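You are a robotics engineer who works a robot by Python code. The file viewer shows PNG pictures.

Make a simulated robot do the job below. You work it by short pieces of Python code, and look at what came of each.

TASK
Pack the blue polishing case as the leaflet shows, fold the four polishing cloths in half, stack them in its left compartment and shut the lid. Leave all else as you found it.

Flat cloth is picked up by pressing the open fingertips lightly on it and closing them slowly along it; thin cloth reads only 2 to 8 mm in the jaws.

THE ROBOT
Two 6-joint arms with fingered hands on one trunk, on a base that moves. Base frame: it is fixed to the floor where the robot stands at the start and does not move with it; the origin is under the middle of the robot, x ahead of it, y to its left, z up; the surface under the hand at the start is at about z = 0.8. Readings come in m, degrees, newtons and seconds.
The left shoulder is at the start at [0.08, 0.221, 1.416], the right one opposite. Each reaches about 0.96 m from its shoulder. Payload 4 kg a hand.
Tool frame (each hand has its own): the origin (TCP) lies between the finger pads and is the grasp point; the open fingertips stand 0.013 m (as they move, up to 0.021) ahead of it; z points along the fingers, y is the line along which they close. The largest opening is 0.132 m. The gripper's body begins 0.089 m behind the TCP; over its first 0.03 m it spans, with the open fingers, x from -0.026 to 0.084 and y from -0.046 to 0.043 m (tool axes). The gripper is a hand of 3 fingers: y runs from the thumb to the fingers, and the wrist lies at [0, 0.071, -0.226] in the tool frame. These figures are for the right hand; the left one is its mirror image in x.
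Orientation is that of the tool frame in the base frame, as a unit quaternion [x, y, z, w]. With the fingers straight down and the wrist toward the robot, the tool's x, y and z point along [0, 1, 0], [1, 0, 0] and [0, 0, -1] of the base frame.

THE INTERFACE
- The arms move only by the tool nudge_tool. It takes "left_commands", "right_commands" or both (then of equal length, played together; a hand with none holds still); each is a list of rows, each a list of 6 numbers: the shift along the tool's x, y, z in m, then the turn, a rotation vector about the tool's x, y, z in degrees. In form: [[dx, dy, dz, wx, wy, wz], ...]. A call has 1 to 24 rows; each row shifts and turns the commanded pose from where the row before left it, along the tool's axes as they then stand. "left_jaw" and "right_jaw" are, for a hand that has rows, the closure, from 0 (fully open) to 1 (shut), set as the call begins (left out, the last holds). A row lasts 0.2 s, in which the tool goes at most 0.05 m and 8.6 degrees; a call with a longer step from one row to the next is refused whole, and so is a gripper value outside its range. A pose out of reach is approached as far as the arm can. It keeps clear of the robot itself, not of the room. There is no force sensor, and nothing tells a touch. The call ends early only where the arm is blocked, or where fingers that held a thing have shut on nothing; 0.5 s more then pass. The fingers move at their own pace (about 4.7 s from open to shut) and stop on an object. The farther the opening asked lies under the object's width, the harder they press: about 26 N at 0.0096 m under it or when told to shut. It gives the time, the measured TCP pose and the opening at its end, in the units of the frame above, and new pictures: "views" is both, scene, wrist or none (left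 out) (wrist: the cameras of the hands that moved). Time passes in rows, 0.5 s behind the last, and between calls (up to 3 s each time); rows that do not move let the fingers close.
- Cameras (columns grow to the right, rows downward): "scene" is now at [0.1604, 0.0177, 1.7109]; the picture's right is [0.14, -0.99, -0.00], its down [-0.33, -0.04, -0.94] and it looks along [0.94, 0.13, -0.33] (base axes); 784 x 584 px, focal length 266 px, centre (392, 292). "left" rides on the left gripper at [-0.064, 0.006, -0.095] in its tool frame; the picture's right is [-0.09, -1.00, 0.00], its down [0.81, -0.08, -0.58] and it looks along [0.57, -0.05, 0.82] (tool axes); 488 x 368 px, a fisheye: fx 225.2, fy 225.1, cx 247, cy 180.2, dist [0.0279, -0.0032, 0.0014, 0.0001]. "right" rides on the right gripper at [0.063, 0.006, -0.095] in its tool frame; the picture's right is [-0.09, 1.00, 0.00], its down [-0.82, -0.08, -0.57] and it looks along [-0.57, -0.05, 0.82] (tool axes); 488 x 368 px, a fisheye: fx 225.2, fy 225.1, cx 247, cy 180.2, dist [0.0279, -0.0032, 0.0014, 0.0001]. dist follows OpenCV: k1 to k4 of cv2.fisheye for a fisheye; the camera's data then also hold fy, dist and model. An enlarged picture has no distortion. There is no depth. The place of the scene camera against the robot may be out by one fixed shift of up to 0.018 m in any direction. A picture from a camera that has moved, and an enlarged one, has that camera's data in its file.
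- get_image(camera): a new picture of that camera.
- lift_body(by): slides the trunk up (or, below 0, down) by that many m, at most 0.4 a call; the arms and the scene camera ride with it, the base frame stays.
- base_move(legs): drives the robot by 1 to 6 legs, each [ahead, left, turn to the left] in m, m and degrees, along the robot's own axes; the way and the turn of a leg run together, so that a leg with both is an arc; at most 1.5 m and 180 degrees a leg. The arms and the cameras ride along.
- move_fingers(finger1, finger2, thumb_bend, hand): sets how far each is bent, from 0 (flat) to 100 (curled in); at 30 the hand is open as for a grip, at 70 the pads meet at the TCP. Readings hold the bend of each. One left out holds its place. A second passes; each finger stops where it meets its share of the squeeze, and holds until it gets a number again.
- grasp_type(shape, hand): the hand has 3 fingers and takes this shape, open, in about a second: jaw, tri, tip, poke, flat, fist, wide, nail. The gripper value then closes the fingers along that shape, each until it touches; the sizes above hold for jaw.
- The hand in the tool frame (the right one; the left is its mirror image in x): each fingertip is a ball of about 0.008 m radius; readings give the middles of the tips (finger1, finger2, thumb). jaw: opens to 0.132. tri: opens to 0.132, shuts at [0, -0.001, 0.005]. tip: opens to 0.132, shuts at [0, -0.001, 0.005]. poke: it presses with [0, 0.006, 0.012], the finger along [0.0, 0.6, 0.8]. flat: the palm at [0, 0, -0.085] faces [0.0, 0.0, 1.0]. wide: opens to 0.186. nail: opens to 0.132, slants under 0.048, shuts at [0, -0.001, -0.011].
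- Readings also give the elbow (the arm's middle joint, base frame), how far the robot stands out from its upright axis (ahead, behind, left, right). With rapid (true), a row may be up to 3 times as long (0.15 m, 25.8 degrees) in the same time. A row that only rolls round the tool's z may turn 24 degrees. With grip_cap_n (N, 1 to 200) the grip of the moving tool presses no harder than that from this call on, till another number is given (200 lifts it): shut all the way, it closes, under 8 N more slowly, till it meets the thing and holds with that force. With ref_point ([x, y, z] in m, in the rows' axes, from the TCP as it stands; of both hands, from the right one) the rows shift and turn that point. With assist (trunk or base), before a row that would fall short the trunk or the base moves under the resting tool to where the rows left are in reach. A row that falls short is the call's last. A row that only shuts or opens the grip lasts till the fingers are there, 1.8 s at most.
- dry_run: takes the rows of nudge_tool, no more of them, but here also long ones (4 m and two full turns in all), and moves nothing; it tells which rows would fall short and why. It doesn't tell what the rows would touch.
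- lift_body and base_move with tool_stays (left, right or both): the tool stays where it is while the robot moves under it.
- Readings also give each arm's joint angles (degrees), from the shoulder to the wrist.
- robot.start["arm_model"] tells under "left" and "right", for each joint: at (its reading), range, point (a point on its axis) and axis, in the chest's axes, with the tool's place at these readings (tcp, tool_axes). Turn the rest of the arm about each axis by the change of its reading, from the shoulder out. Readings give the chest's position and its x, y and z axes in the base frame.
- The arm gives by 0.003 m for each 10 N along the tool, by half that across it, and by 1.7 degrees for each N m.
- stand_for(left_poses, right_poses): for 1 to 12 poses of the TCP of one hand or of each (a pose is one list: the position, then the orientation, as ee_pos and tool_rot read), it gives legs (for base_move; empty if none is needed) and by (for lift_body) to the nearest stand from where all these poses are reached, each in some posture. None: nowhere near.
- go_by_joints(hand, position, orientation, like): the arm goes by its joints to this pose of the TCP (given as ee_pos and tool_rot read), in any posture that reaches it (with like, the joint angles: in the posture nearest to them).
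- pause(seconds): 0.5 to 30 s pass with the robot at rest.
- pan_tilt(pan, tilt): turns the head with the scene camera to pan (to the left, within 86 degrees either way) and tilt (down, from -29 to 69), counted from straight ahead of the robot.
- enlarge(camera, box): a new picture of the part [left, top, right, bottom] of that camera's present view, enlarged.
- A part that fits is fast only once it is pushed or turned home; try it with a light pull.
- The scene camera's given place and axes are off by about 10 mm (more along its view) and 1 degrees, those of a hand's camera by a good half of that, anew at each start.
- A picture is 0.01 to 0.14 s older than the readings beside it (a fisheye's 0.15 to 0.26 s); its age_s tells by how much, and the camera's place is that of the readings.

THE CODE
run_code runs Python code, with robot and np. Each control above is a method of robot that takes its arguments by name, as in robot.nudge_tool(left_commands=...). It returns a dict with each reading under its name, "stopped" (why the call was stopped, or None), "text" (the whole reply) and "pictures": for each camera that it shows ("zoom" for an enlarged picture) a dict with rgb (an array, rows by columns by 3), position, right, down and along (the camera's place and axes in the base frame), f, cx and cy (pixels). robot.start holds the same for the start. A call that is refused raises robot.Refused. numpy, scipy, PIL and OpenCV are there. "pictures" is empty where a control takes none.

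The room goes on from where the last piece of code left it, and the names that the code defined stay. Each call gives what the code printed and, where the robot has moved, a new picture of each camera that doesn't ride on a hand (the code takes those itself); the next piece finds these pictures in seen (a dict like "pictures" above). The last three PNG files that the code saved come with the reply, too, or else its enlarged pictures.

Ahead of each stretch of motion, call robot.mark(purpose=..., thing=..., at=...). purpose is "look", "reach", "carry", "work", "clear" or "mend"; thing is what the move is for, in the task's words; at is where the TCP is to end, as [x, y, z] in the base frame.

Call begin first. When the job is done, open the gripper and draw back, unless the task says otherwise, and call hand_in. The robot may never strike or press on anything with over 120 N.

Request:
begin()

```text
The code runs in /workdir/runs/start0.
clock: 0.0
left_ee_pos: [0.7291, 0.2217, 0.8998]
left_tool_rot: [0.685, 0.685, 0.174, 0.176]
left_gripper_width: 0.132
left_shape: jaw
left_bend: [30.0, 30.0, 30.0]
left_fingertips: [[-0.0118, 0.0741, 0.0049], [0.0117, 0.0737, 0.0053], [-0.0001, -0.0749, 0.0036]]
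left_joint angles: [0.1, 36.6, 0.0, 59.3, 0.1, -106.9, 0.0]
left_elbow: [0.334, 0.221, 1.137]
right_ee_pos: [0.6815, -0.0554, 0.9854]
right_tool_rot: [0.707, 0.707, -0.002, -0.001]
right_gripper_width: 0.132
right_shape: jaw
right_bend: [30.0, 30.0, 30.0]
right_fingertips: [[0.0125, 0.0737, 0.0051], [-0.0119, 0.0741, 0.0046], [-0.0004, -0.0752, 0.0041]]
right_joint angles: [-13.9, 73.3, 0.0, 0.7, 9.6, -113.0, 14.5]
right_elbow: [0.439, -0.132, 1.344]
trunk travel left (down, up): [-0.668, 0.172]
robot x, y, heading: [0.0005, -0.0002, -0.2]
stands out: [0.81, 0.29, 0.29, 0.31]
chest position: [0.0058, 0.0007, 1.4157]
chest axes: [[1.0, 0.0, -0.0041], [0.0, 1.0, -0.0005], [0.0041, 0.0005, 1.0]]
head pan, tilt: [7.8, 18.9]
at 0 s; pictures: scene
```

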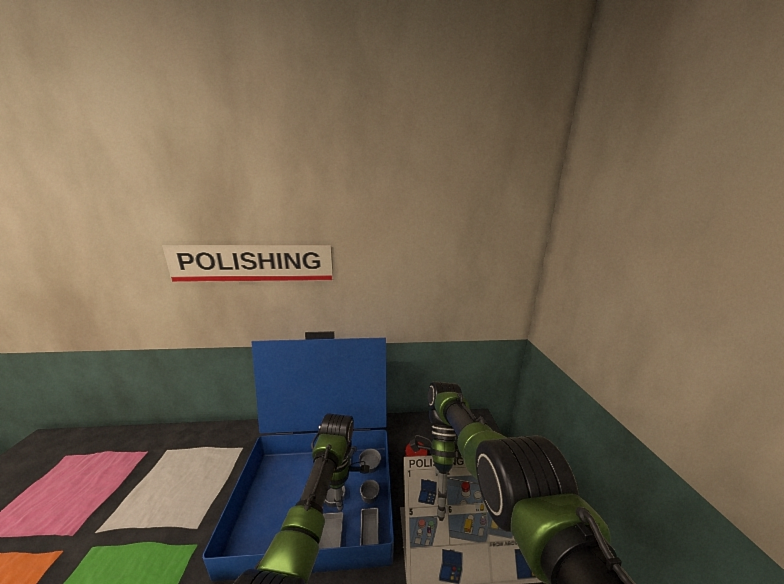

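```python
print(robot.start.keys())
print(robot.start['arm_model'])
robot.mark(purpose="look", thing="bench with case and leaflet", at=[0.7291,0.2217,0.8998])
r=robot.pan_tilt(pan=0,tilt=50)
print(r['text'])
p=r['pictures']['scene']
print({k:v for k,v in p.items() if k!='rgb'})
```

```text
dict_keys(['stopped', 'text', 'clock', 'left_ee_pos', 'left_tool_rot', 'left_gripper_width', 'left_shape', 'left_bend', 'left_fingertips', 'left_joint angles', 'left_elbow', 'right_ee_pos', 'right_tool_rot', 'right_gripper_width', 'right_shape', 'right_bend', 'right_fingertips', 'right_joint angles', 'right_elbow', 'trunk travel left (down, up)', 'robot x, y, heading', 'stands out', 'chest position', 'chest axes', 'head pan, tilt', 'pictures', 'arm_model'])
{'left': {'at': [0.08, 36.56, 0.0, 59.32, 0.12, -106.91, -0.03], 'range': [[-107.0, 107.0], [-66.0, 124.0], [0.0, 0.0], [2.0, 147.0], [-164.0, 164.0], [-115.0, 115.0], [-172.0, 172.0]], 'point': [[0.0738, 0.2201, 0.1042], [0.0742, 0.2201, 0.0006], [0.1416, 0.2203, -0.0895], [0.3292, 0.2206, -0.277], [0.4421, 0.2208, -0.3031], [0.6733, 0.2211, -0.2783], [0.6602, 0.221, -0.347]], 'axis': [[-0.0041, -0.0005, 1.0], [0.0014, -1.0, -0.0005], [0.0, 0.0, 0.0], [0.0014, -1.0, -0.0005], [-0.9943, -0.0014, -0.1066], [0.0012, -1.0, 0.0015], [0.1872, 0.0017, 0.9823]], 'slides': [False, False, False, False, False, False, False], 'tcp': [0.7217, 0.2208, -0.5097], 'tool_axes': [[-0.0007, 1.0, -0.0016], [0.8728, 0.0014, 0.488], [0.488, -0.0011, -0.8728]]}, 'right': {'at': [-13.88, 73.29, 0.0, 0.75, 9.6, -112.96, 14.48], 'range': [[-107.0, 107.0], [-66.0, 124.0], [0.0, 0.0], [2.0, 147.0], [-164.0, 164.0], [-115.0, 115.0], [-172.0, 172.0]], 'point': [[0.0738, -0.2216, 0.104], [0.0742, -0.2215, 0.0003], [0.179, -0.1957, -0.0316], [0.4338, -0.1327, -0.0696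], [0.5261, -0.1099, -0.1358], [0.7434, -0.0563, -0.1988], [0.6986, -0.0563, -0.2526]], 'axis': [[0.0041, 0.0005, -1.0], [0.2399, -0.9708, 0.0005], [0.0, 0.0, 0.0], [0.2399, -0.9708, 0.0005], [0.9345, 0.2308, -0.271], [0.1927, -0.9681, -0.16], [-0.6402, -0.0005, -0.7682]], 'slides': [False, False, False, False, False, False, False], 'tcp': [0.6734, -0.0563, -0.4247], 'tool_axes': [[-0.0006, 1.0, -0.0001], [1.0, 0.0006, 0.0034], [0.0034, -0.0001, -1.0]]}}
clock: 1.4
left_ee_pos: [0.7294, 0.222, 0.8996]
left_tool_rot: [0.685, 0.685, 0.174, 0.176]
left_gripper_width: 0.132
left_shape: jaw
left_bend: [30.0, 30.0, 30.0]
left_fingertips: [[-0.0118, 0.0741, 0.0049], [0.0117, 0.0737, 0.0053], [-0.0001, -0.0749, 0.0036]]
left_joint angles: [0.1, 36.7, 0.0, 59.0, 0.1, -106.8, -0.1]
left_elbow: [0.335, 0.221, 1.138]
right_ee_pos: [0.6815, -0.0557, 0.9858]
right_tool_rot: [0.707, 0.707, -0.003, -0.002]
right_gripper_width: 0.132
right_shape: jaw
right_bend: [30.0, 30.0, 30.0]
right_fingertips: [[0.0125, 0.0737, 0.0051], [-0.0119, 0.0741, 0.0046], [-0.0004, -0.0752, 0.0041]]
right_joint angles: [-13.9, 73.1, 0.0, 1.1, 9.6, -113.3, 14.5]
right_elbow: [0.439, -0.132, 1.343]
trunk travel left (down, up): [-0.668, 0.172]
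robot x, y, heading: [0.0005, -0.0002, -0.2]
stands out: [0.82, 0.29, 0.29, 0.31]
chest position: [0.0057, 0.0007, 1.4157]
chest axes: [[1.0, 0.0, -0.004], [0.0, 1.0, -0.0005], [0.004, 0.0005, 1.0]]
head pan, tilt: [0.1, 50.0]
{'position': array([1.3500e-01, 1.0000e-03, 1.6492e+00]), 'right': array([ 1.7e-03, -1.0e+00,  5.0e-04]), 'down': array([-0.7682, -0.0016, -0.6402]), 'along': array([ 6.402e-01,  7.000e-04, -7.682e-01]), 'f': 266.0, 'cx': 392.0, 'cy': 292.0, 'age_s': 0.037}
at 1 s; pictures: scene
```

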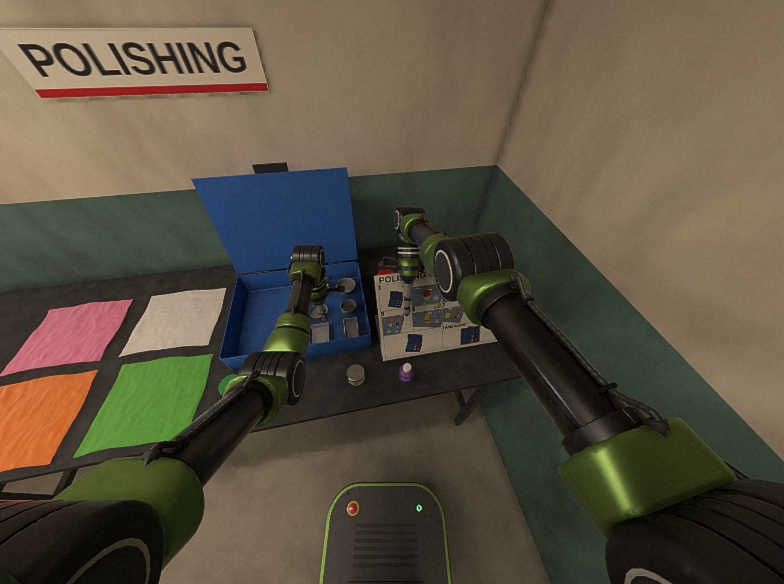

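```python
from PIL import Image
import cv2
def save(p,name,s=1):
    im=Image.fromarray(p['rgb'])
    if s!=1: im=im.resize((int(im.width*s),int(im.height*s)),Image.LANCZOS)
    im.save(name)
z=robot.enlarge(camera='scene',box=[365,255,515,370])
print(z['text']); print(z['pictures'].keys())
save(z['pictures']['zoom'],'z1.png')
l=robot.get_image(camera='left');r_=robot.get_image(camera='right')
save(l['pictures']['left'],'l.png',2);save(r_['pictures']['right'],'r.png',2)
print({k:v for k,v in r_['pictures']['right'].items() if k!='rgb'})
```

```text
5.08 times; it has an f, cx and cy of its own
dict_keys(['zoom'])
{'position': array([0.6877, 0.0083, 1.0804]), 'right': array([ 0.9957, -0.092 , -0.0062]), 'down': array([-0.0716, -0.8142,  0.5762]), 'along': array([-0.058 , -0.5733, -0.8173]), 'f': 225.2, 'cx': 247.0, 'cy': 180.2, 'fy': 225.1, 'dist': array([ 0.0279, -0.0032,  0.0014,  0.0001]), 'model': 'fisheye', 'age_s': 0.197}
at 1 s; pictures: z1.png, l.png, r.png
```

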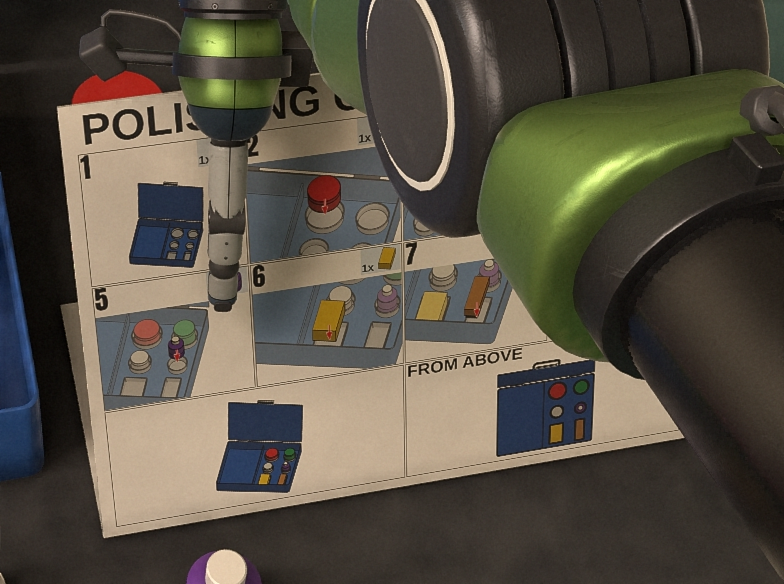

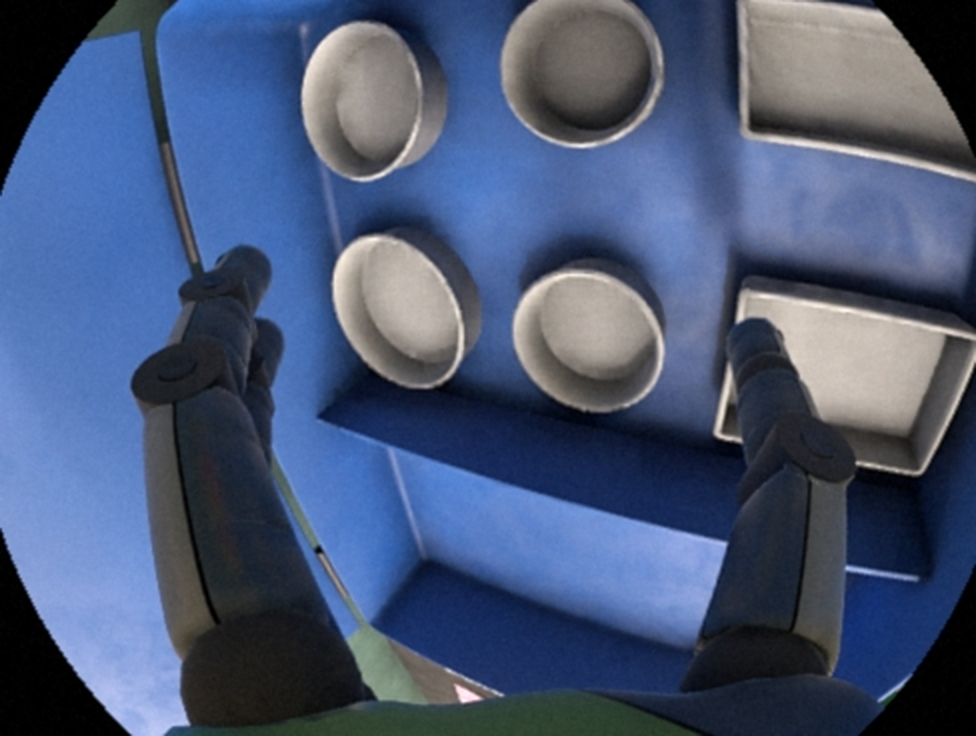

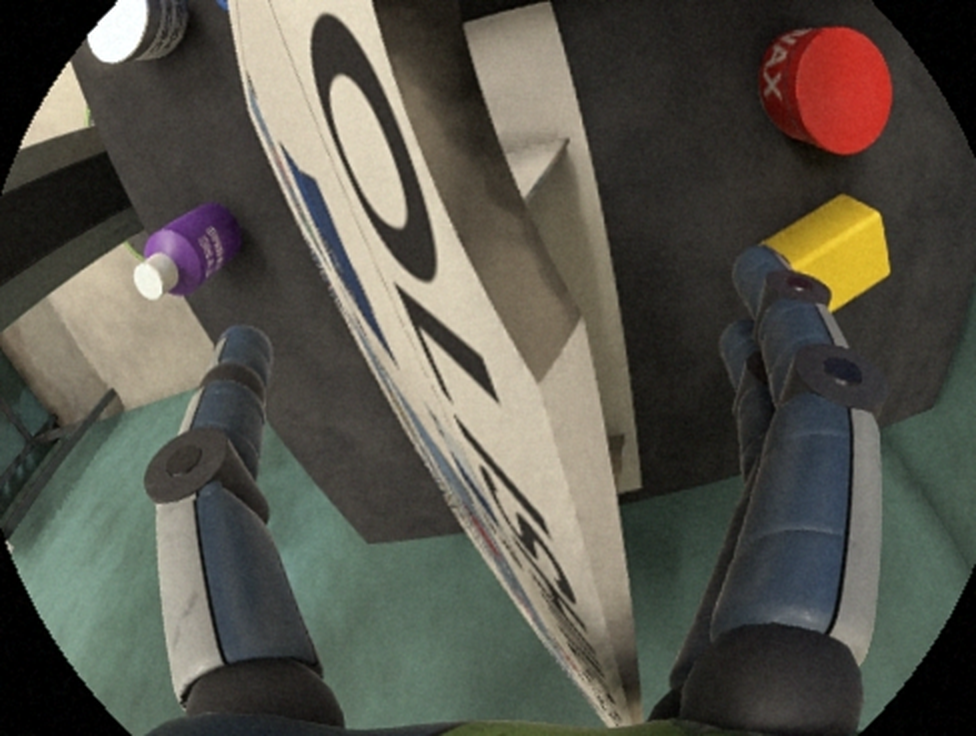

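```python
def zoom(box,name,cam='scene'):
    z=robot.enlarge(camera=cam,box=box); p=z['pictures']['zoom']; save(p,name); return p
a=zoom([200,240,400,390],'z1.png')
b=zoom([180,310,440,440],'z2.png')
c=zoom([0,260,260,480],'z3.png')
```

```text
at 1 s; pictures: z1.png, z2.png, z3.png
```

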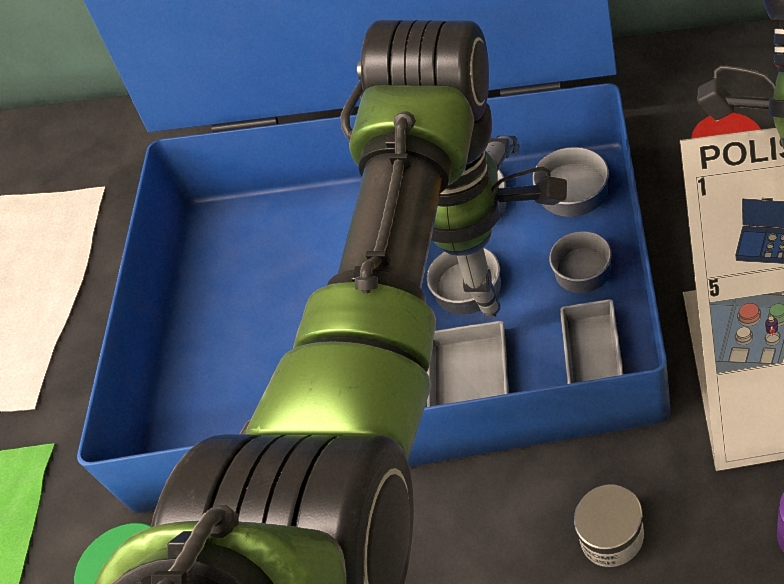

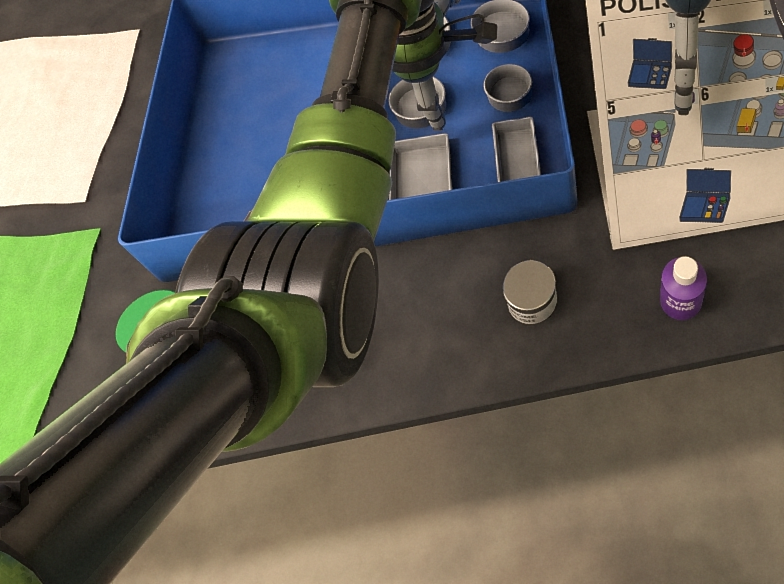

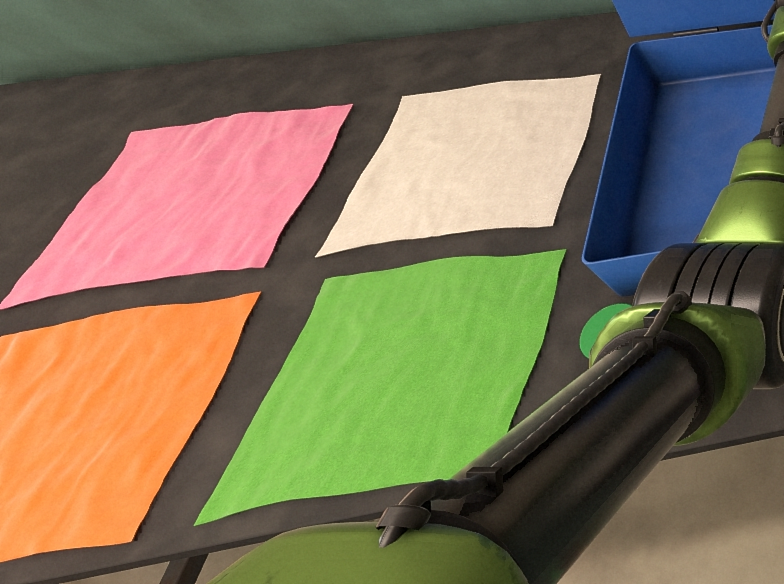

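```python
src = r'''
import numpy as np, cv2
from PIL import Image, ImageDraw
from scipy.spatial.transform import Rotation as Rot, Slerp
from scipy.optimize import least_squares
np.set_printoptions(precision=4,suppress=True,linewidth=160)
def ray(p,u,v):
    if p.get('model')=='fisheye':
        K=np.array([[p['f'],0,p['cx']],[0,p['fy'],p['cy']],[0,0,1.]])
        x=(u-p['cx'])/p['f']; y=(v-p['cy'])/p['fy']; td=np.hypot(x,y); th=td; k=p['dist']
        for i in range(20):
            th=td/(1+k[0]*th**2+k[1]*th**4+k[2]*th**6+k[3]*th**8)
        s=np.sin(th)/max(td,1e-9); d=np.array([x*s,y*s,np.cos(th)])
    else:
        d=np.array([(u-p['cx'])/p['f'],(v-p['cy'])/p.get('fy',p['f']),1.])
    d=d[0]*np.array(p['right'])+d[1]*np.array(p['down'])+d[2]*np.array(p['along'])
    return np.array(p['position'],float),d/np.linalg.norm(d)
def bp(p,u,v,z):
    o,d=ray(p,u,v); return o+d*(z-o[2])/d[2]
def proj(p,X):
    X=np.asarray(X,float); d=X-np.array(p['position']); x=d@p['right']; y=d@p['down']; z=d@p['along']
    if p.get('model')=='fisheye':
        r=np.hypot(x,y); th=np.arctan2(r,z); k=p['dist']; td=th*(1+k[0]*th**2+k[1]*th**4+k[2]*th**6+k[3]*th**8)
        s=td/np.maximum(r,1e-9); return np.stack([p['cx']+p['f']*x*s,p['cy']+p['fy']*y*s],-1)
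    return np.stack([p['cx']+p['f']*x/z,p['cy']+p.get('fy',p['f'])*y/z],-1)
def tri(obs):
    A=np.zeros((3,3));b=np.zeros(3);R=[]
    for p,u,v in obs:
        o,d=ray(p,u,v); M=np.eye(3)-np.outer(d,d); A+=M; b+=M@o; R.append((o,M))
    X=np.linalg.solve(A,b); return X,[round(float(np.linalg.norm(M@(X-o))),4) for o,M in R]
def save(p,name,s=1):
    im=Image.fromarray(p['rgb'] if isinstance(p,dict) else p)
    if s!=1: im=im.resize((int(im.width*s),int(im.height*s)),Image.LANCZOS)
    im.save(name)
'''
open('h1.py','w').write(src); exec(src)
S0=robot.get_image(camera='scene')['pictures']['scene']
L0=l['pictures']['left'];R0=r_['pictures']['right']
for n,(u,v) in dict(tfl=(0,475),tf2=(250,432),tfr=(520,376),tbl=(0,292),tb2=(230,264),tb3=(370,249),leafBL=(384,360),leafBR=(495,340),purple=(406,379),jar=(357,381),green=(228,385),casebr=(371,346),casebl=(240,372)).items():
    print(n,bp(S0,u,v,0.8))
print('purple cap',tri([(b,685,268),(R0,150/2,280/2)]))
print('jar top',tri([(b,529,284),(R0,115/2,28/2)]))
for n,(u,v) in dict(red=(842,90),yel=(860,240),tc=(368,543),tc2=(935,408)).items():
    print(n,bp(R0,u/2,v/2,0.8),bp(R0,u/2,v/2,0.84))
print('cup',tri([(a,580,255),(L0,582/2,62/2)]))
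print('cup2',tri([(a,464,278),(L0,589/2,338/2)]))
```

```text
tfl [0.2117 1.0355 0.8   ]
tf2 [0.3155 0.411  0.8   ]
tfr [ 0.4838 -0.42    0.8   ]
tbl [0.8393 1.6293 0.8   ]
tb2 [1.0071 0.7397 0.8   ]
tb3 [1.1113 0.1079 0.8   ]
leafBL [0.5394 0.0287 0.8   ]
leafBR [ 0.6177 -0.3708  0.8   ]
purple [ 0.473  -0.0446  0.8   ]
jar [0.466  0.1149 0.8   ]
green [0.4521 0.5287 0.8   ]
casebr [0.5927 0.076  0.8   ]
casebl [0.4957 0.5061 0.8   ]
purple cap (array([ 0.4789, -0.0505,  0.8818]), [0.0057, 0.0057])
jar top (array([0.4737, 0.1069, 0.845 ]), [0.0094, 0.0094])
red [0.9241 0.0149 0.8   ] [0.8904 0.014  0.84  ]
yel [ 0.9673 -0.0976  0.8   ] [ 0.9274 -0.0825  0.84  ]
tc [ 0.4931 -0.4414  0.8   ] [ 0.5208 -0.3773  0.84  ]
tc2 [ 1.2008 -0.3071  0.8   ] [ 1.1276 -0.2621  0.84  ]
cup (array([0.7218, 0.1555, 0.874 ]), [0.0069, 0.0069])
cup2 (array([0.7301, 0.2763, 0.806 ]), [0.0119, 0.0119])
at 1 s; pictures: none, as the robot has not moved
```

```python
src = r'''
AM=robot.start['arm_model']
def fk(hand,q,all=False):
    m=AM[hand]; T=np.eye(4); pts=[]
    for i in range(7):
        ax=np.array(m['axis'][i],float); pt=np.array(m['point'][i],float)
        pts.append((T@np.r_[pt,1])[:3])
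        if np.linalg.norm(ax)<0.5: continue
        R=Rot.from_rotvec(ax/np.linalg.norm(ax)*np.radians(q[i]-m['at'][i])).as_matrix()
        Ti=np.eye(4);Ti[:3,:3]=R;Ti[:3,3]=pt-R@pt; T=T@Ti
    p=(T@np.r_[m['tcp'],1])[:3]; R=T[:3,:3]@np.array(m['tool_axes']).T
    return (p,R,np.array(pts)) if all else (p,R)
def chest(st):
    return np.array(st['chest position']),np.array(st['chest axes']).T
def mkchest(x,y,hd,z):
    R=Rot.from_euler('z',hd,degrees=True).as_matrix()
    return np.array([x,y,z])+R@np.array([0.0055,0.0007,0]),R
IDX=[0,1,3,4,5,6]
def ik(hand,p,R,C,q0):
    cp,cR=C; pl=cR.T@(np.array(p)-cp); Rl=cR.T@R
    rg=np.array(AM[hand]['range'])[IDX]; lo=rg[:,0].copy(); hi=rg[:,1].copy(); lo[2]=0
    def f(x):
        q=np.zeros(7);q[IDX]=x; a,b=fk(hand,q)
        return np.r_[(a-pl)*100,Rot.from_matrix(b@Rl.T).as_rotvec()*20]
    x0=np.clip(np.array(q0,float)[IDX],lo+0.01,hi-0.01)
    s=least_squares(f,x0,bounds=(lo,hi),max_nfev=40,xtol=1e-5,ftol=1e-6)
    q=np.zeros(7);q[IDX]=s.x
    return q,float(np.linalg.norm(s.fun))
def Rdown(yaw,pitch=0,roll=0):
    # yaw: heading of the tool y axis (thumb->fingers). pitch: + tips the fingers toward +y(tool heading); roll about heading
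    R0=np.array([[0,1,0],[1,0,0],[0,0,-1.]]).T
    return Rot.from_euler('z',yaw,degrees=True).as_matrix()@Rot.from_euler('x',roll,degrees=True).as_matrix()@Rot.from_euler('y',-pitch,degrees=True).as_matrix()@R0
def pose(st,h):
    return np.array(st[h+'_ee_pos'],float),Rot.from_quat(st[h+'_tool_rot']).as_matrix()
'''
open('h2.py','w').write(src); exec(src)
ST=r
C=chest(ST)
for h in ['left','right']:
    p,R=fk(h,ST[h+'_joint angles']); print(C[0]+C[1]@p,ST[h+'_ee_pos'])
    P,R=pose(ST,h); print(ik(h,P,R,C,ST[h+'_joint angles']))
print(Rdown(0,29), pose(ST,'left')[1])
for yaw in [0,45,90,135,180,-135,-90,-45]:
    for P in [(0.48,0.0,0.83),(0.7,0.1,0.83)]:
        best=None
        for q0 in ([0,40,0,60,0,-90,yaw],[0,40,0,60,0,-90,-yaw],[0,40,0,60,60,-60,0],[0,40,0,60,-60,-60,0]):
            q,e=ik('right',P,Rdown(yaw),mkchest(0.1,0,0,1.3),q0)
            if best is None or e<best[1]-0.01: best=(q,e)
        print(yaw,P,best[0].round(),round(best[1],2))
```

```text
[0.7257 0.2214 0.9025] [0.7294, 0.222, 0.8996]
(array([   0.1711,   37.7031,    0.    ,   56.7995,    0.1203, -105.8519,   -0.2076]), 4.649988599540328e-10)
[ 0.6768 -0.0558  0.9882] [0.6815, -0.0557, 0.9858]
(array([ -13.7919,   71.0067,    0.    ,    5.3036,    9.7733, -115.    ,   14.8463]), 0.2480815320712823)
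[[ 0.      0.8746  0.4848]
 [ 1.      0.      0.    ]
 [ 0.      0.4848 -0.8746]] [[ 0.0007  0.8775  0.4796]
 [ 1.      0.0007 -0.0027]
 [-0.0027  0.4796 -0.8775]]
0 (0.48, 0.0, 0.83) [ -34.   -7.    0.  119.   27. -115.   51.] 10.57
0 (0.7, 0.1, 0.83) [ -29.   61.    0.   18.   20. -115.   31.] 0.29
45 (0.48, 0.0, 0.83) [ -37.  -11.    0.  120.   -7. -115.  -13.] 12.99
45 (0.7, 0.1, 0.83) [ -33.   65.    0.   11.   -8. -115.  -13.] 0.13
90 (0.48, 0.0, 0.83) [ -42.   -4.    0.  117.  -36. -115.  -70.] 7.96
90 (0.7, 0.1, 0.83) [-37.  49.   0.  43. 146. 114. 119.] 0.0
135 (0.48, 0.0, 0.83) [ -47.    2.    0.  117.  -44. -113. -107.] 0.0
135 (0.7, 0.1, 0.83) [-38.  37.   0.  65. 140.  95.  77.] 0.0
180 (0.48, 0.0, 0.83) [ -44.   -6.    0.  125.  -26.  -88. -142.] 0.0
180 (0.7, 0.1, 0.83) [ -36.   29.    0.   78.  -23.  -74. -145.] 0.0
-135 (0.48, 0.0, 0.83) [-34.  -8.   0. 127.   7. -79. 171.] 0.0
-135 (0.7, 0.1, 0.83) [-30.  27.   0.  81.  10. -70. 165.] 0.0
-90 (0.48, 0.0, 0.83) [-27.  -3.   0. 122.  35. -97. 128.] 0.0
-90 (0.7, 0.1, 0.83) [-26.  33.   0.  71.  36. -85. 119.] 0.0
-45 (0.48, 0.0, 0.83) [ -27.    1.    0.  116.   44. -115.   95.] 2.69
-45 (0.7, 0.1, 0.83) [ -25.   44.    0.   52.   39. -107.   79.] 0.0
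at 1 s; pictures: none, as the robot has not moved
```

```python
src = r'''
def upd(r):
    global ST
    if 'left_ee_pos' in r: ST=r
    return r
def smooth_path(wps,blend=0.04,n=400):
    """wps: list of (p,R). polyline with rounded corners -> dense samples"""
    P=np.array([w[0] for w in wps],float); Rs=Rot.from_matrix(np.array([w[1] for w in wps]))
    L=[max(np.linalg.norm(P[i+1]-P[i]),np.degrees((Rs[i].inv()*Rs[i+1]).magnitude())*0.05/8.6,1e-5) for i in range(len(P)-1)]
    s=np.r_[0,np.cumsum(L)]; t=np.linspace(0,s[-1],n)
    Pd=np.stack([np.interp(t,s,P[:,k]) for k in range(3)],1)
    Q=Slerp(s,Rs)(np.clip(t,0,s[-1])).as_quat()
    for i in range(1,n):
        if Q[i]@Q[i-1]<0: Q[i]*=-1
    w=int(blend/max(t[1],1e-9))
    if w>0 and len(P)>2:
        X=np.c_[Pd,Q]; cs=np.vstack([np.zeros(7),np.cumsum(X,0)]); Y=X.copy()
        for i in range(n):
            k=min(w,i,n-1-i); Y[i]=(cs[i+k+1]-cs[i-k])/(2*k+1)
        Pd=Y[:,:3];Q=Y[:,3:]
    return Pd,Rot.from_quat(Q)
def prof(N,ease=True):
    v=np.ones(N)
    if ease and N>=3: v[0]=0.55; v[-1]=0.4
    if ease and N>=6: v[-2]=0.8
    return np.r_[0,np.cumsum(v)]/v.sum()
def cost(Pd,Rd,vmax,wmax):
    dl=np.linalg.norm(np.diff(Pd,axis=0),axis=1)/vmax; da=np.degrees((Rd[:-1].inv()*Rd[1:]).magnitude())/wmax
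    return np.r_[0,np.cumsum(np.maximum(np.maximum(dl,da),1e-9))]
def sample(Pd,Rd,c,fr):
    tt=np.clip(fr*c[-1],0,c[-1])
    return np.stack([np.interp(tt,c,Pd[:,k]) for k in range(3)],1),Slerp(c,Rd)(tt)
def torows(P,Rs):
    rows=[]
    for i in range(len(P)-1):
        rows.append([float(x) for x in np.r_[Rs[i].inv().apply(P[i+1]-P[i]),np.degrees((Rs[i].inv()*Rs[i+1]).as_rotvec())]])
    return rows
def plan(paths,vmax=0.047,wmax=8.2,blend=0.04,nmin=1,ease=True,st=None):
    st=st or ST; D={}; N=nmin
    for h,w in paths.items():
        Pd,Rd=smooth_path([pose(st,h)]+list(w),blend); c=cost(Pd,Rd,vmax,wmax); D[h]=(Pd,Rd,c)
        n=max(1,int(np.ceil(c[-1])))
        while np.diff(prof(n,ease)).max()*c[-1]>1.0001: n+=1
        N=max(N,n)
    return {h:sample(*D[h],prof(N,ease)) for h in D}
def check(pl,C=None,q0=None,verbose=True):
    C=C or chest(ST); out={}
    for h,(P,Rs) in pl.items():
        q=(q0 or {}).get(h,ST[h+'_joint angles']); qs=[];es=[];el=[]
        for i in range(len(P)):
            q,e=ik(h,P[i],Rs[i].as_matrix(),C,q); qs.append(q); es.append(e)
            el.append(C[0]+C[1]@fk(h,q,True)[2][3])
        qs=np.array(qs); el=np.array(el); out[h]=qs
        if verbose: print(h,'rows',len(P)-1,'maxerr %.2f at %d'%(max(es),int(np.argmax(es))),'qmin',qs.min(0).round(),'qmax',qs.max(0).round(),'qend',qs[-1].round(),'maxstep',np.abs(np.diff(qs,axis=0)).max().round(),'elbow end',el[-1].round(2),'elbow zmin %.2f'%el[:,2].min())
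    return out
def dry(pl):
    kw={h+'_commands':torows(*pl[h])[:24] for h in pl}
    print(robot.dry_run(**kw)['text'])
def run(pl,jaw=None,views=None,pad=0,**kw):
    rows={h:torows(*pl[h])+[[0.]*6]*pad for h in pl}; N=len(next(iter(rows.values())))
    nch=int(np.ceil(N/24)); edges=np.linspace(0,N,nch+1).round().astype(int)
    for k in range(nch):
        a={h+'_commands':rows[h][edges[k]:edges[k+1]] for h in rows}
        if k==0 and jaw:
            for h,j in jaw.items(): a[h+'_jaw']=float(j)
        if views and k==nch-1: a['views']=views
        r=upd(robot.nudge_tool(**a,**kw))
        if r['stopped']: print('STOPPED',r['stopped']); break
    for h in pl:
        p,R=pose(r,h); print(h,p,'err mm',((p-pl[h][0][-1])*1000).round(1),'deg %.1f'%np.degrees((pl[h][1][-1].inv()*Rot.from_matrix(R)).magnitude()),'w',r[h+'_gripper_width'],'q',r[h+'_joint angles'])
    return r
def snap(cam): return robot.get_image(camera=cam)['pictures'][cam]
def zoom(box,name=None,cam='scene'):
    p=robot.enlarge(camera=cam,box=[int(round(x)) for x in box])['pictures']['zoom']
    if name: save(p,name)
    return p
'''
open('h3.py','w').write(src); exec(src)
for u,v in [(480,410),(545,565),(520,500)]: print(bp(S0,u,v,0))
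print(bp(S0,385,482,0.25),bp(S0,385,482,0.35))
pL,RL=pose(ST,'left'); pR,RR=pose(ST,'right')
pl=plan({'left':[(pL+[-0.03,0.0,0.10],Rdown(10,25)),((0.56,0.45,1.06),Rdown(70,10)),((0.42,0.62,1.04),Rdown(135))],
 'right':[(pR+[0,0,0.08],Rdown(0,12)),((0.56,-0.22,1.10),Rdown(-60,15)),((0.34,-0.42,1.04),Rdown(-135))]})
check(pl);dry(pl)
```

```text
[ 0.6053 -0.5176  0.    ]
[-0.0354 -0.6658  0.    ]
[ 0.1874 -0.6253  0.    ]
[0.2394 0.0305 0.25  ] [0.2319 0.0284 0.35  ]
left rows 20 maxerr 10.49 at 10 qmin [  -0.   21.    0.   57.    0. -115.   -0.] qmax [  57.   38.    0.  102.   47. -106.  105.] qend [  57.   28.    0.   94.   47. -115.  105.] maxstep 10.0 elbow end [0.19 0.4  1.1 ] elbow zmin 1.08
right rows 20 maxerr 23.64 at 20 qmin [ -14.   64.    0.    0.    8. -115.   15.] qmax [  48.   80.    0.    5.   43. -113.   92.] qend [  48.   64.    0.    0.   43. -115.   92.] maxstep 8.0 elbow end [ 0.32 -0.49  1.29] elbow zmin 1.29
left hand would fall short: row 2, 3, 4, 5, 6, 7, 8, 9, 10, 17, 18, 19, 20 (row 2: joint 5 at its end (1 is at the shoulder); short by 0.026 m and 3.0 degrees; the last pose is in reach with the trunk moved by 0.1 m; with assist the robot looks for a place from which the rows are in reach)
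right hand would fall short: row 1, 2, 3, 4, 5, 6, 7, 8, 9, 10, 12, 16, 17, 18, 19, 20 (row 1: joint 3, 5 at its end (1 is at the shoulder); short by 0.023 m and 4.0 degrees; the last pose is in reach with the trunk moved by 0.1 m; with assist the robot looks for a place from which the rows are in reach)
left fingertips at the last pose, as now bent (base frame): [[0.373, 0.68, 1.036], [0.356, 0.663, 1.036], [0.47, 0.566, 1.037]]
right fingertips at the last pose, as now bent (base frame): [[0.293, -0.482, 1.034], [0.276, -0.465, 1.034], [0.389, -0.368, 1.036]]
at 1 s; pictures: scene
```

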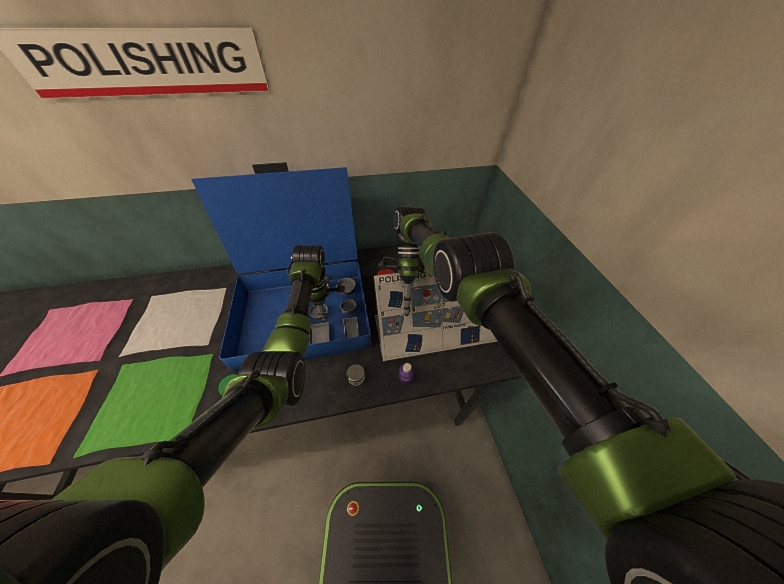

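```python
import copy
def fake(st,dz=0):
    s=dict(st)
    for h in ['left','right']: s[h+'_ee_pos']=list(np.array(st[h+'_ee_pos'])+[0,0,dz])
    s['chest position']=list(np.array(st['chest position'])+[0,0,dz]); return s
F=fake(ST,0.13)
pL,RL=pose(F,'left'); pR,RR=pose(F,'right')
def Rt(yaw,tilt,az):
    # tool down with given yaw, then fingers tipped by tilt toward heading az
    ax=np.array([np.sin(np.radians(az)),-np.cos(np.radians(az)),0])
    return Rot.from_rotvec(ax*np.radians(tilt)).as_matrix()@Rdown(yaw)
print(Rt(0,29,0))
paths={'left':[((0.60,0.42,1.03),Rt(65,30,20)),((0.42,0.62,1.02),Rt(150,5,45))],
 'right':[((0.63,-0.14,1.11),Rt(-45,22,0)),((0.50,-0.30,1.09),Rt(-100,22,-10)),((0.34,-0.43,1.00),Rt(-160,5,-30))]}
pl=plan(paths,st=F)
o=check(pl,chest(F))
for h in o: print(o[h].round())
```

```text
[[ 0.      0.8746  0.4848]
 [ 1.      0.      0.    ]
 [ 0.      0.4848 -0.8746]]
left rows 22 maxerr 0.00 at 21 qmin [   0.   15.    0.   57.    0. -110.   -0.] qmax [ 58.  38.   0.  90.  41. -95.  97.] qend [ 58.  19.   0.  85.  41. -95.  97.] maxstep 5.0 elbow end [0.16 0.35 1.2 ] elbow zmin 1.19
right rows 22 maxerr 20.86 at 18 qmin [ -14.   49.    0.    0.   10. -115.   15.] qmax [ 58.  73.   0.   5.  52. -92.  82.] qend [ 58.  49.   0.   0.  50. -92.  82.] maxstep 5.0 elbow end [ 0.24 -0.48  1.33] elbow zmin 1.33
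[[   0.   38.    0.   57.    0. -106.   -0.]
 [   2.   36.    0.   60.    2. -107.    2.]
 [   4.   33.    0.   66.    5. -108.    7.]
 [   7.   30.    0.   70.    9. -109.   12.]
 [  10.   27.    0.   74.   12. -110.   16.]
 [  13.   25.    0.   78.   16. -110.   21.]
 [  16.   23.    0.   80.   19. -109.   25.]
 [  20.   21.    0.   83.   22. -109.   30.]
 [  23.   19.    0.   85.   25. -108.   34.]
 [  26.   18.    0.   87.   28. -107.   38.]
 [  29.   17.    0.   88.   30. -106.   43.]
 [  32.   16.    0.   89.   32. -106.   48.]
 [  34.   16.    0.   89.   34. -105.   53.]
 [  37.   15.    0.   90.   35. -104.   58.]
 [  39.   15.    0.   90.   37. -104.   63.]
 [  42.   15.    0.   90.   38. -103.   68.]
 [  45.   15.    0.   90.   39. -102.   73.]
 [  47.   16.    0.   89.   40. -100.   78.]
 [  50.   16.    0.   88.   40.  -99.   82.]
 [  52.   17.    0.   88.   41.  -98.   87.]
 [  55.   17.    0.   86.   41.  -96.   92.]
 [  57.   18.    0.   85.   41.  -95.   95.]
 [  58.   19.    0.   85.   41.  -95.   97.]]
[[ -14.   71.    0.    5.   10. -115.   15.]
 [ -13.   73.    0.    0.   12. -111.   17.]
 [ -11.   73.    0.    0.   15. -110.   22.]
 [  -9.   72.    0.    0.   18. -109.   26.]
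 [  -7.   72.    0.    0.   21. -107.   30.]
 [  -6.   72.    0.    0.   24. -106.   34.]
 [  -4.   71.    0.    0.   27. -104.   38.]
 [  -2.   70.    0.    0.   29. -103.   42.]
 [   2.   69.    0.    0.   32. -103.   45.]
 [   6.   68.    0.    0.   35. -104.   48.]
 [  10.   67.    0.    0.   39. -104.   50.]
 [  14.   65.    0.    0.   42. -105.   52.]
 [  19.   64.    0.    0.   45. -105.   54.]
 [  24.   62.    0.    0.   48. -106.   55.]
 [  29.   60.    0.    0.   50. -106.   57.]
 [  33.   58.    0.    0.   51. -104.   60.]
 [  37.   56.    0.    0.   52. -103.   63.]
 [  41.   55.    0.    0.   52. -101.   67.]
 [  45.   53.    0.    0.   52.  -99.   70.]
 [  49.   52.    0.    0.   52.  -97.   73.]
 [  53.   50.    0.    0.   51.  -95.   77.]
 [  57.   50.    0.    0.   51.  -93.   80.]
 [  58.   49.    0.    0.   50.  -92.   82.]]
at 1 s; pictures: none, as the robot has not moved
```

```python
s=open('h2.py').read().replace("lo[2]=0","lo[2]=2").replace("x0=np.clip(np.array(q0,float)[IDX],lo+0.01,hi-0.01)","x0=np.clip(np.array(q0,float)[IDX],lo+1,hi-1)\n    if x0[2]<25: x0[1]-=(25-x0[2])/2; x0[2]=25")
open('h2.py','w').write(s); exec(s)
o=check(pl,chest(F))
print(o['right'].round())
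```

```text
left rows 22 maxerr 0.00 at 21 qmin [   0.   15.    0.   57.    0. -110.   -0.] qmax [ 58.  38.   0.  90.  41. -95.  97.] qend [ 58.  19.   0.  85.  41. -95.  97.] maxstep 5.0 elbow end [0.16 0.35 1.2 ] elbow zmin 1.19
right rows 22 maxerr 6.24 at 4 qmin [ -14.  -14.    0.    2.   10. -115.   15.] qmax [ 52.  72.   0. 122.  45. -86. 111.] qend [ 52. -14.   0. 119.  40. -86. 111.] maxstep 67.0 elbow end [ 0.05 -0.18  1.17] elbow zmin 1.17
[[ -14.   71.    0.    5.   10. -115.   15.]
 [ -13.   72.    0.    2.   12. -113.   17.]
 [ -11.   72.    0.    2.   15. -111.   22.]
 [  -9.   72.    0.    2.   19. -110.   26.]
 [  -8.   64.    0.   17.   23. -115.   34.]
 [  -7.   27.    0.   84.   29. -115.   50.]
 [  -5.   24.    0.   90.   31. -115.   55.]
 [  -3.   21.    0.   95.   33. -115.   60.]
 [   1.   18.    0.  100.   35. -115.   65.]
 [   4.   15.    0.  104.   38. -114.   70.]
 [   8.   11.    0.  109.   40. -112.   74.]
 [  12.    7.    0.  112.   41. -109.   78.]
 [  16.    4.    0.  115.   43. -106.   82.]
 [  20.    1.    0.  118.   44. -103.   85.]
 [  24.   -2.    0.  120.   45. -101.   88.]
 [  27.   -5.    0.  121.   44.  -98.   91.]
 [  31.   -8.    0.  122.   44.  -96.   95.]
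 [  35.  -10.    0.  122.   43.  -93.   98.]
 [  38.  -12.    0.  122.   42.  -91.  101.]
 [  42.  -13.    0.  121.   42.  -89.  104.]
 [  47.  -14.    0.  120.   41.  -88.  107.]
 [  50.  -14.    0.  119.   40.  -86.  109.]
 [  52.  -14.    0.  119.   40.  -86.  111.]]
at 1 s; pictures: none, as the robot has not moved
```

```python
paths={'left':[((0.60,0.42,1.03),Rt(65,30,20)),((0.42,0.62,1.02),Rt(150,5,45))],
 'right':[((0.70,-0.075,1.10),Rt(-15,24,0)),((0.62,-0.18,1.09),Rt(-60,34,0)),((0.50,-0.30,1.07),Rt(-105,22,-10)),((0.36,-0.41,1.00),Rt(-160,5,-30))]}
pl=plan(paths,st=F)
o=check(pl,chest(F))
print(o['right'].round())
```

```text
left rows 23 maxerr 0.00 at 22 qmin [   0.   15.    0.   57.    0. -110.   -0.] qmax [ 58.  38.   0.  90.  41. -95.  97.] qend [ 58.  19.   0.  85.  41. -95.  97.] maxstep 5.0 elbow end [0.16 0.35 1.2 ] elbow zmin 1.19
right rows 23 maxerr 2.85 at 3 qmin [ -14.  -15.    0.    2.   10. -115.   15.] qmax [ 46.  72.   0. 120.  44. -82. 115.] qend [ 46. -15.   0. 119.  38. -82. 115.] maxstep 29.0 elbow end [ 0.04 -0.18  1.17] elbow zmin 1.17
[[ -14.   71.    0.    5.   10. -115.   15.]
 [ -13.   72.    0.    2.   10. -111.   16.]
 [ -13.   64.    0.   19.   12. -115.   21.]
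 [ -13.   48.    0.   48.   14. -115.   27.]
 [ -12.   38.    0.   68.   15. -115.   32.]
 [ -10.   32.    0.   76.   19. -115.   37.]
 [  -7.   28.    0.   83.   24. -115.   43.]
 [  -4.   24.    0.   90.   27. -112.   48.]
 [  -2.   19.    0.   95.   31. -109.   52.]
 [   1.   15.    0.  100.   34. -105.   57.]
 [   4.   11.    0.  104.   36. -102.   62.]
 [   7.    8.    0.  108.   38. -101.   67.]
 [  10.    5.    0.  111.   40. -100.   72.]
 [  14.    2.    0.  113.   42.  -99.   77.]
 [  18.   -0.    0.  115.   43.  -97.   82.]
 [  22.   -3.    0.  117.   44.  -96.   86.]
 [  25.   -5.    0.  119.   44.  -94.   91.]
 [  28.   -8.    0.  119.   43.  -92.   95.]
 [  31.  -10.    0.  120.   43.  -89.   99.]
 [  34.  -11.    0.  120.   42.  -87.  103.]
 [  38.  -13.    0.  120.   40.  -86.  107.]
 [  41.  -14.    0.  120.   39.  -84.  110.]
 [  44.  -14.    0.  119.   38.  -83.  113.]
 [  46.  -15.    0.  119.   38.  -82.  115.]]
at 1 s; pictures: none, as the robot has not moved
```

```python
paths={'left':[((0.60,0.42,1.03),Rt(65,30,20)),((0.42,0.64,1.02),Rt(150,5,45))],
 'right':[((0.73,-0.07,1.10),Rt(-12,28,0)),((0.63,-0.18,1.08),Rt(-60,34,0)),((0.52,-0.30,1.06),Rt(-105,22,-10)),((0.42,-0.39,1.02),Rt(-160,5,-30))]}
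pl=plan(paths,st=F)
o=check(pl,chest(F))
robot.mark(purpose="look", thing="leaflet", at=[0.42,-0.39,1.02])
r=upd(robot.lift_body(by=0.13)); print(r['text'])
pl=plan(paths); check(pl); dry(pl)
```

```text
left rows 24 maxerr 0.00 at 23 qmin [   0.   16.    0.   57.    0. -110.   -0.] qmax [ 59.  38.   0.  89.  41. -95.  95.] qend [ 59.  21.   0.  80.  41. -95.  95.] maxstep 5.0 elbow end [0.17 0.37 1.21] elbow zmin 1.20
right rows 24 maxerr 1.55 at 2 qmin [ -14.   -9.    0.    2.   10. -115.   15.] qmax [ 36.  73.   0. 117.  44. -80. 125.] qend [ 36.  -9.   0. 117.  33. -80. 125.] maxstep 22.0 elbow end [ 0.06 -0.21  1.17] elbow zmin 1.17
clock: 3.6
left_ee_pos: [0.7296, 0.222, 1.0289]
left_tool_rot: [0.685, 0.685, 0.174, 0.176]
left_gripper_width: 0.132
left_shape: jaw
left_bend: [30.0, 30.0, 30.0]
left_fingertips: [[-0.0118, 0.0741, 0.0049], [0.0117, 0.0737, 0.0053], [-0.0001, -0.0749, 0.0036]]
left_joint angles: [0.1, 36.6, 0.0, 59.2, 0.1, -106.9, -0.1]
left_elbow: [0.334, 0.221, 1.267]
right_ee_pos: [0.6813, -0.0559, 1.1137]
right_tool_rot: [0.707, 0.707, -0.004, -0.002]
right_gripper_width: 0.132
right_shape: jaw
right_bend: [30.0, 30.0, 30.0]
right_fingertips: [[0.0125, 0.0737, 0.0051], [-0.0119, 0.0741, 0.0046], [-0.0004, -0.0752, 0.0041]]
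right_joint angles: [-13.9, 72.8, 0.0, 1.5, 9.6, -113.5, 14.6]
right_elbow: [0.439, -0.132, 1.471]
trunk travel left (down, up): [-0.798, 0.042]
robot x, y, heading: [0.0005, -0.0002, -0.2]
stands out: [0.82, 0.29, 0.29, 0.31]
chest position: [0.0065, 0.0008, 1.5455]
chest axes: [[1.0, 0.0, -0.0042], [0.0, 1.0, -0.0005], [0.0042, 0.0005, 1.0]]
head pan, tilt: [0.1, 50.0]
left rows 24 maxerr 0.00 at 23 qmin [   0.   16.    0.   57.    0. -110.   -0.] qmax [ 59.  38.   0.  89.  41. -95.  95.] qend [ 59.  21.   0.  81.  41. -95.  95.] maxstep 5.0 elbow end [0.17 0.37 1.21] elbow zmin 1.20
right rows 24 maxerr 1.58 at 2 qmin [ -14.   -9.    0.    2.   10. -115.   15.] qmax [ 36.  72.   0. 117.  44. -80. 125.] qend [ 36.  -9.   0. 117.  33. -80. 125.] maxstep 22.0 elbow end [ 0.06 -0.21  1.17] elbow zmin 1.17
right hand would fall short: row 1, 2, 3, 4, 5, 6, 7, 8, 9, 10, 11, 19, 23 (row 1: joint 3, 5 at its end (1 is at the shoulder); short by 0.005 m and 4.0 degrees; another posture of the arm reaches the last pose; with assist the robot looks for a place from which the rows are in reach)
left fingertips at the last pose, as now bent (base frame): [[0.36, 0.687, 1.016], [0.348, 0.666, 1.014], [0.483, 0.602, 1.019]]
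right fingertips at the last pose, as now bent (base frame): [[0.353, -0.428, 1.012], [0.344, -0.405, 1.011], [0.488, -0.365, 1.022]]
at 4 s; pictures: scene
```

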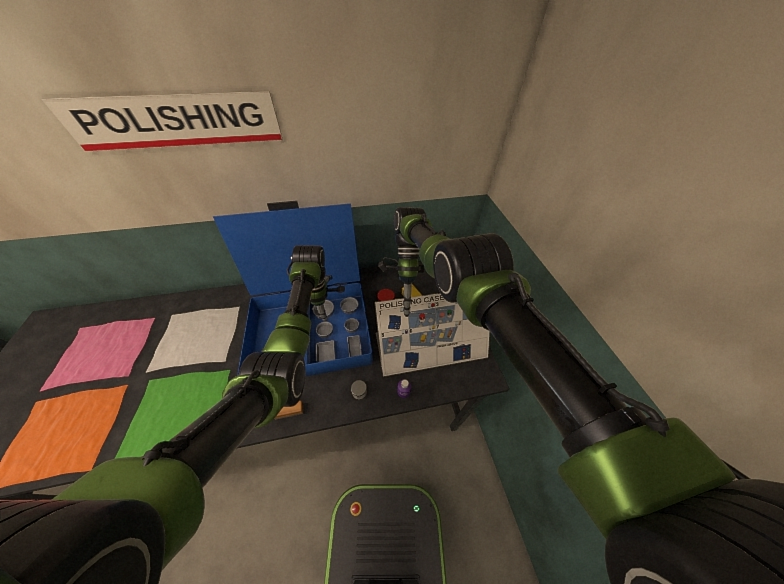

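```python
S1=snap('scene')
a1=zoom([368,283,498,380],'z1.png')
b1=zoom([230,280,400,420],'z2.png')
R1=snap('right');L1=snap('left')
save(np.hstack([L1['rgb'],R1['rgb']]),'lr.png',1.6)
```

```text
at 4 s; pictures: z1.png, z2.png, lr.png
```

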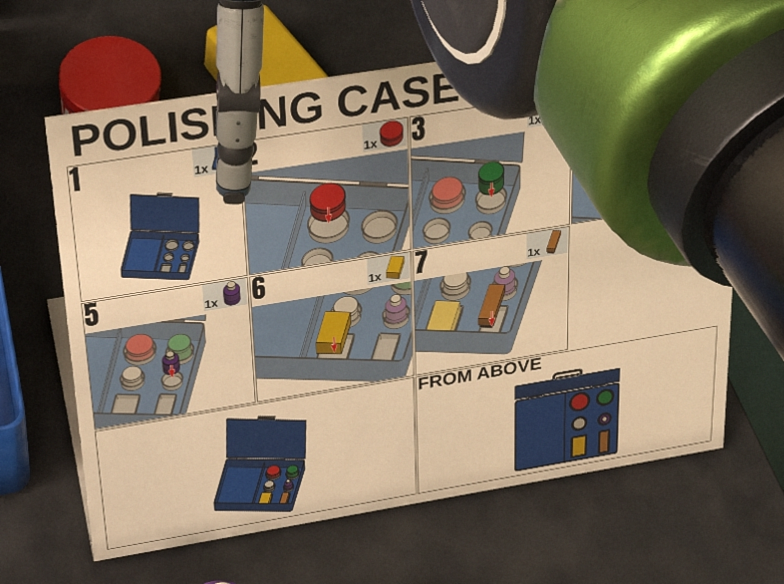

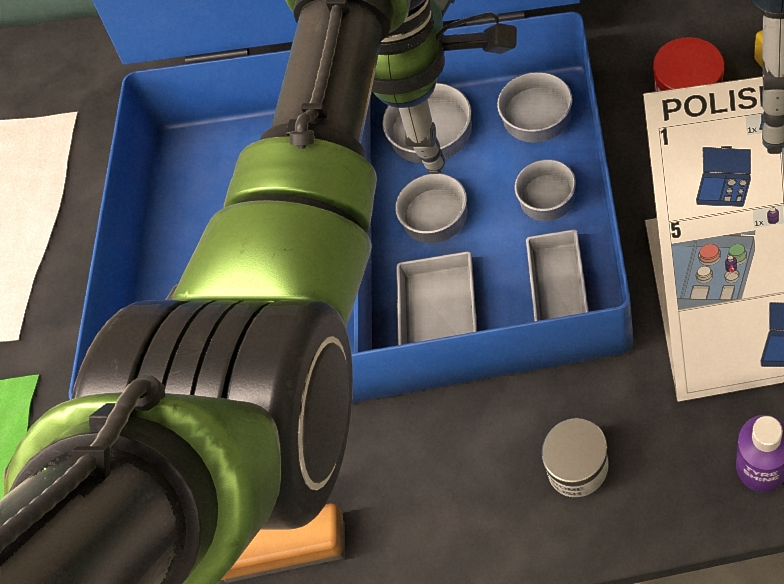

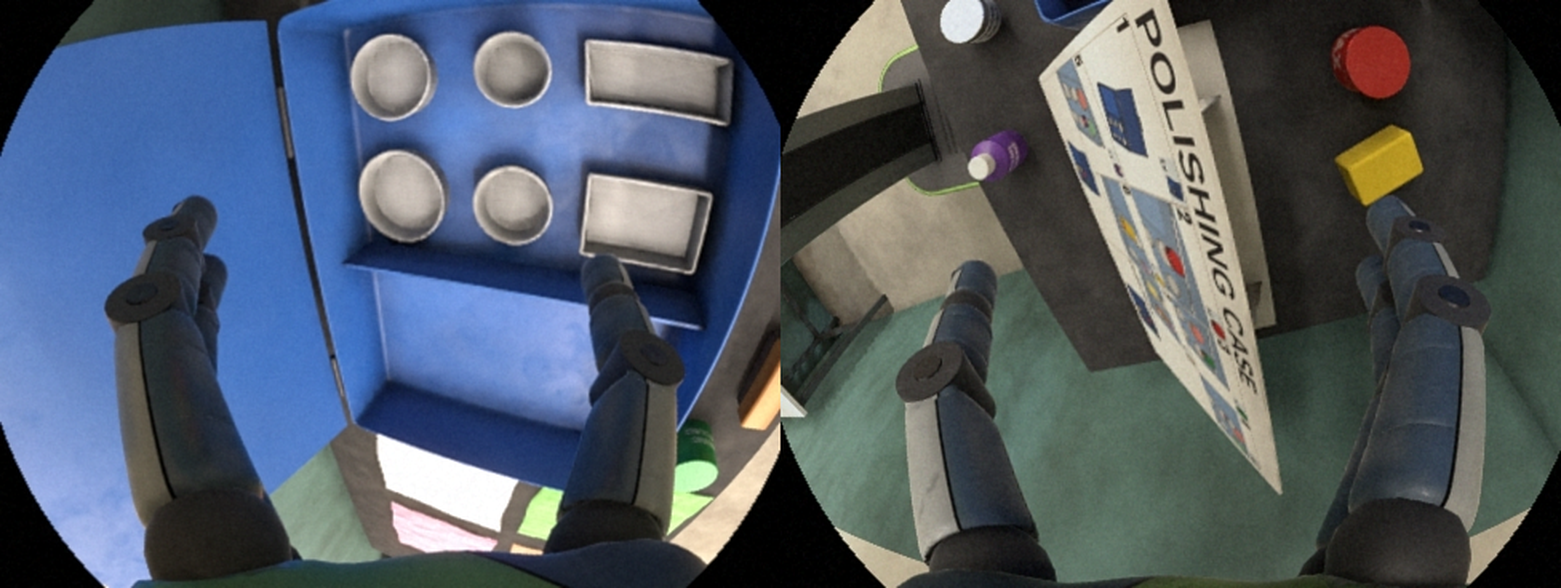

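```python
p=zoom([405,318,470,350]); save(p,'z1.png',1.3); print(p['rgb'].shape)
p=zoom([445,338,480,365]); save(p,'z2.png',1.0)
p=zoom([395,345,430,371]); save(p,'z3.png',1.0)
```

```text
(584, 784, 3)
at 4 s; pictures: z1.png, z2.png, z3.png
```

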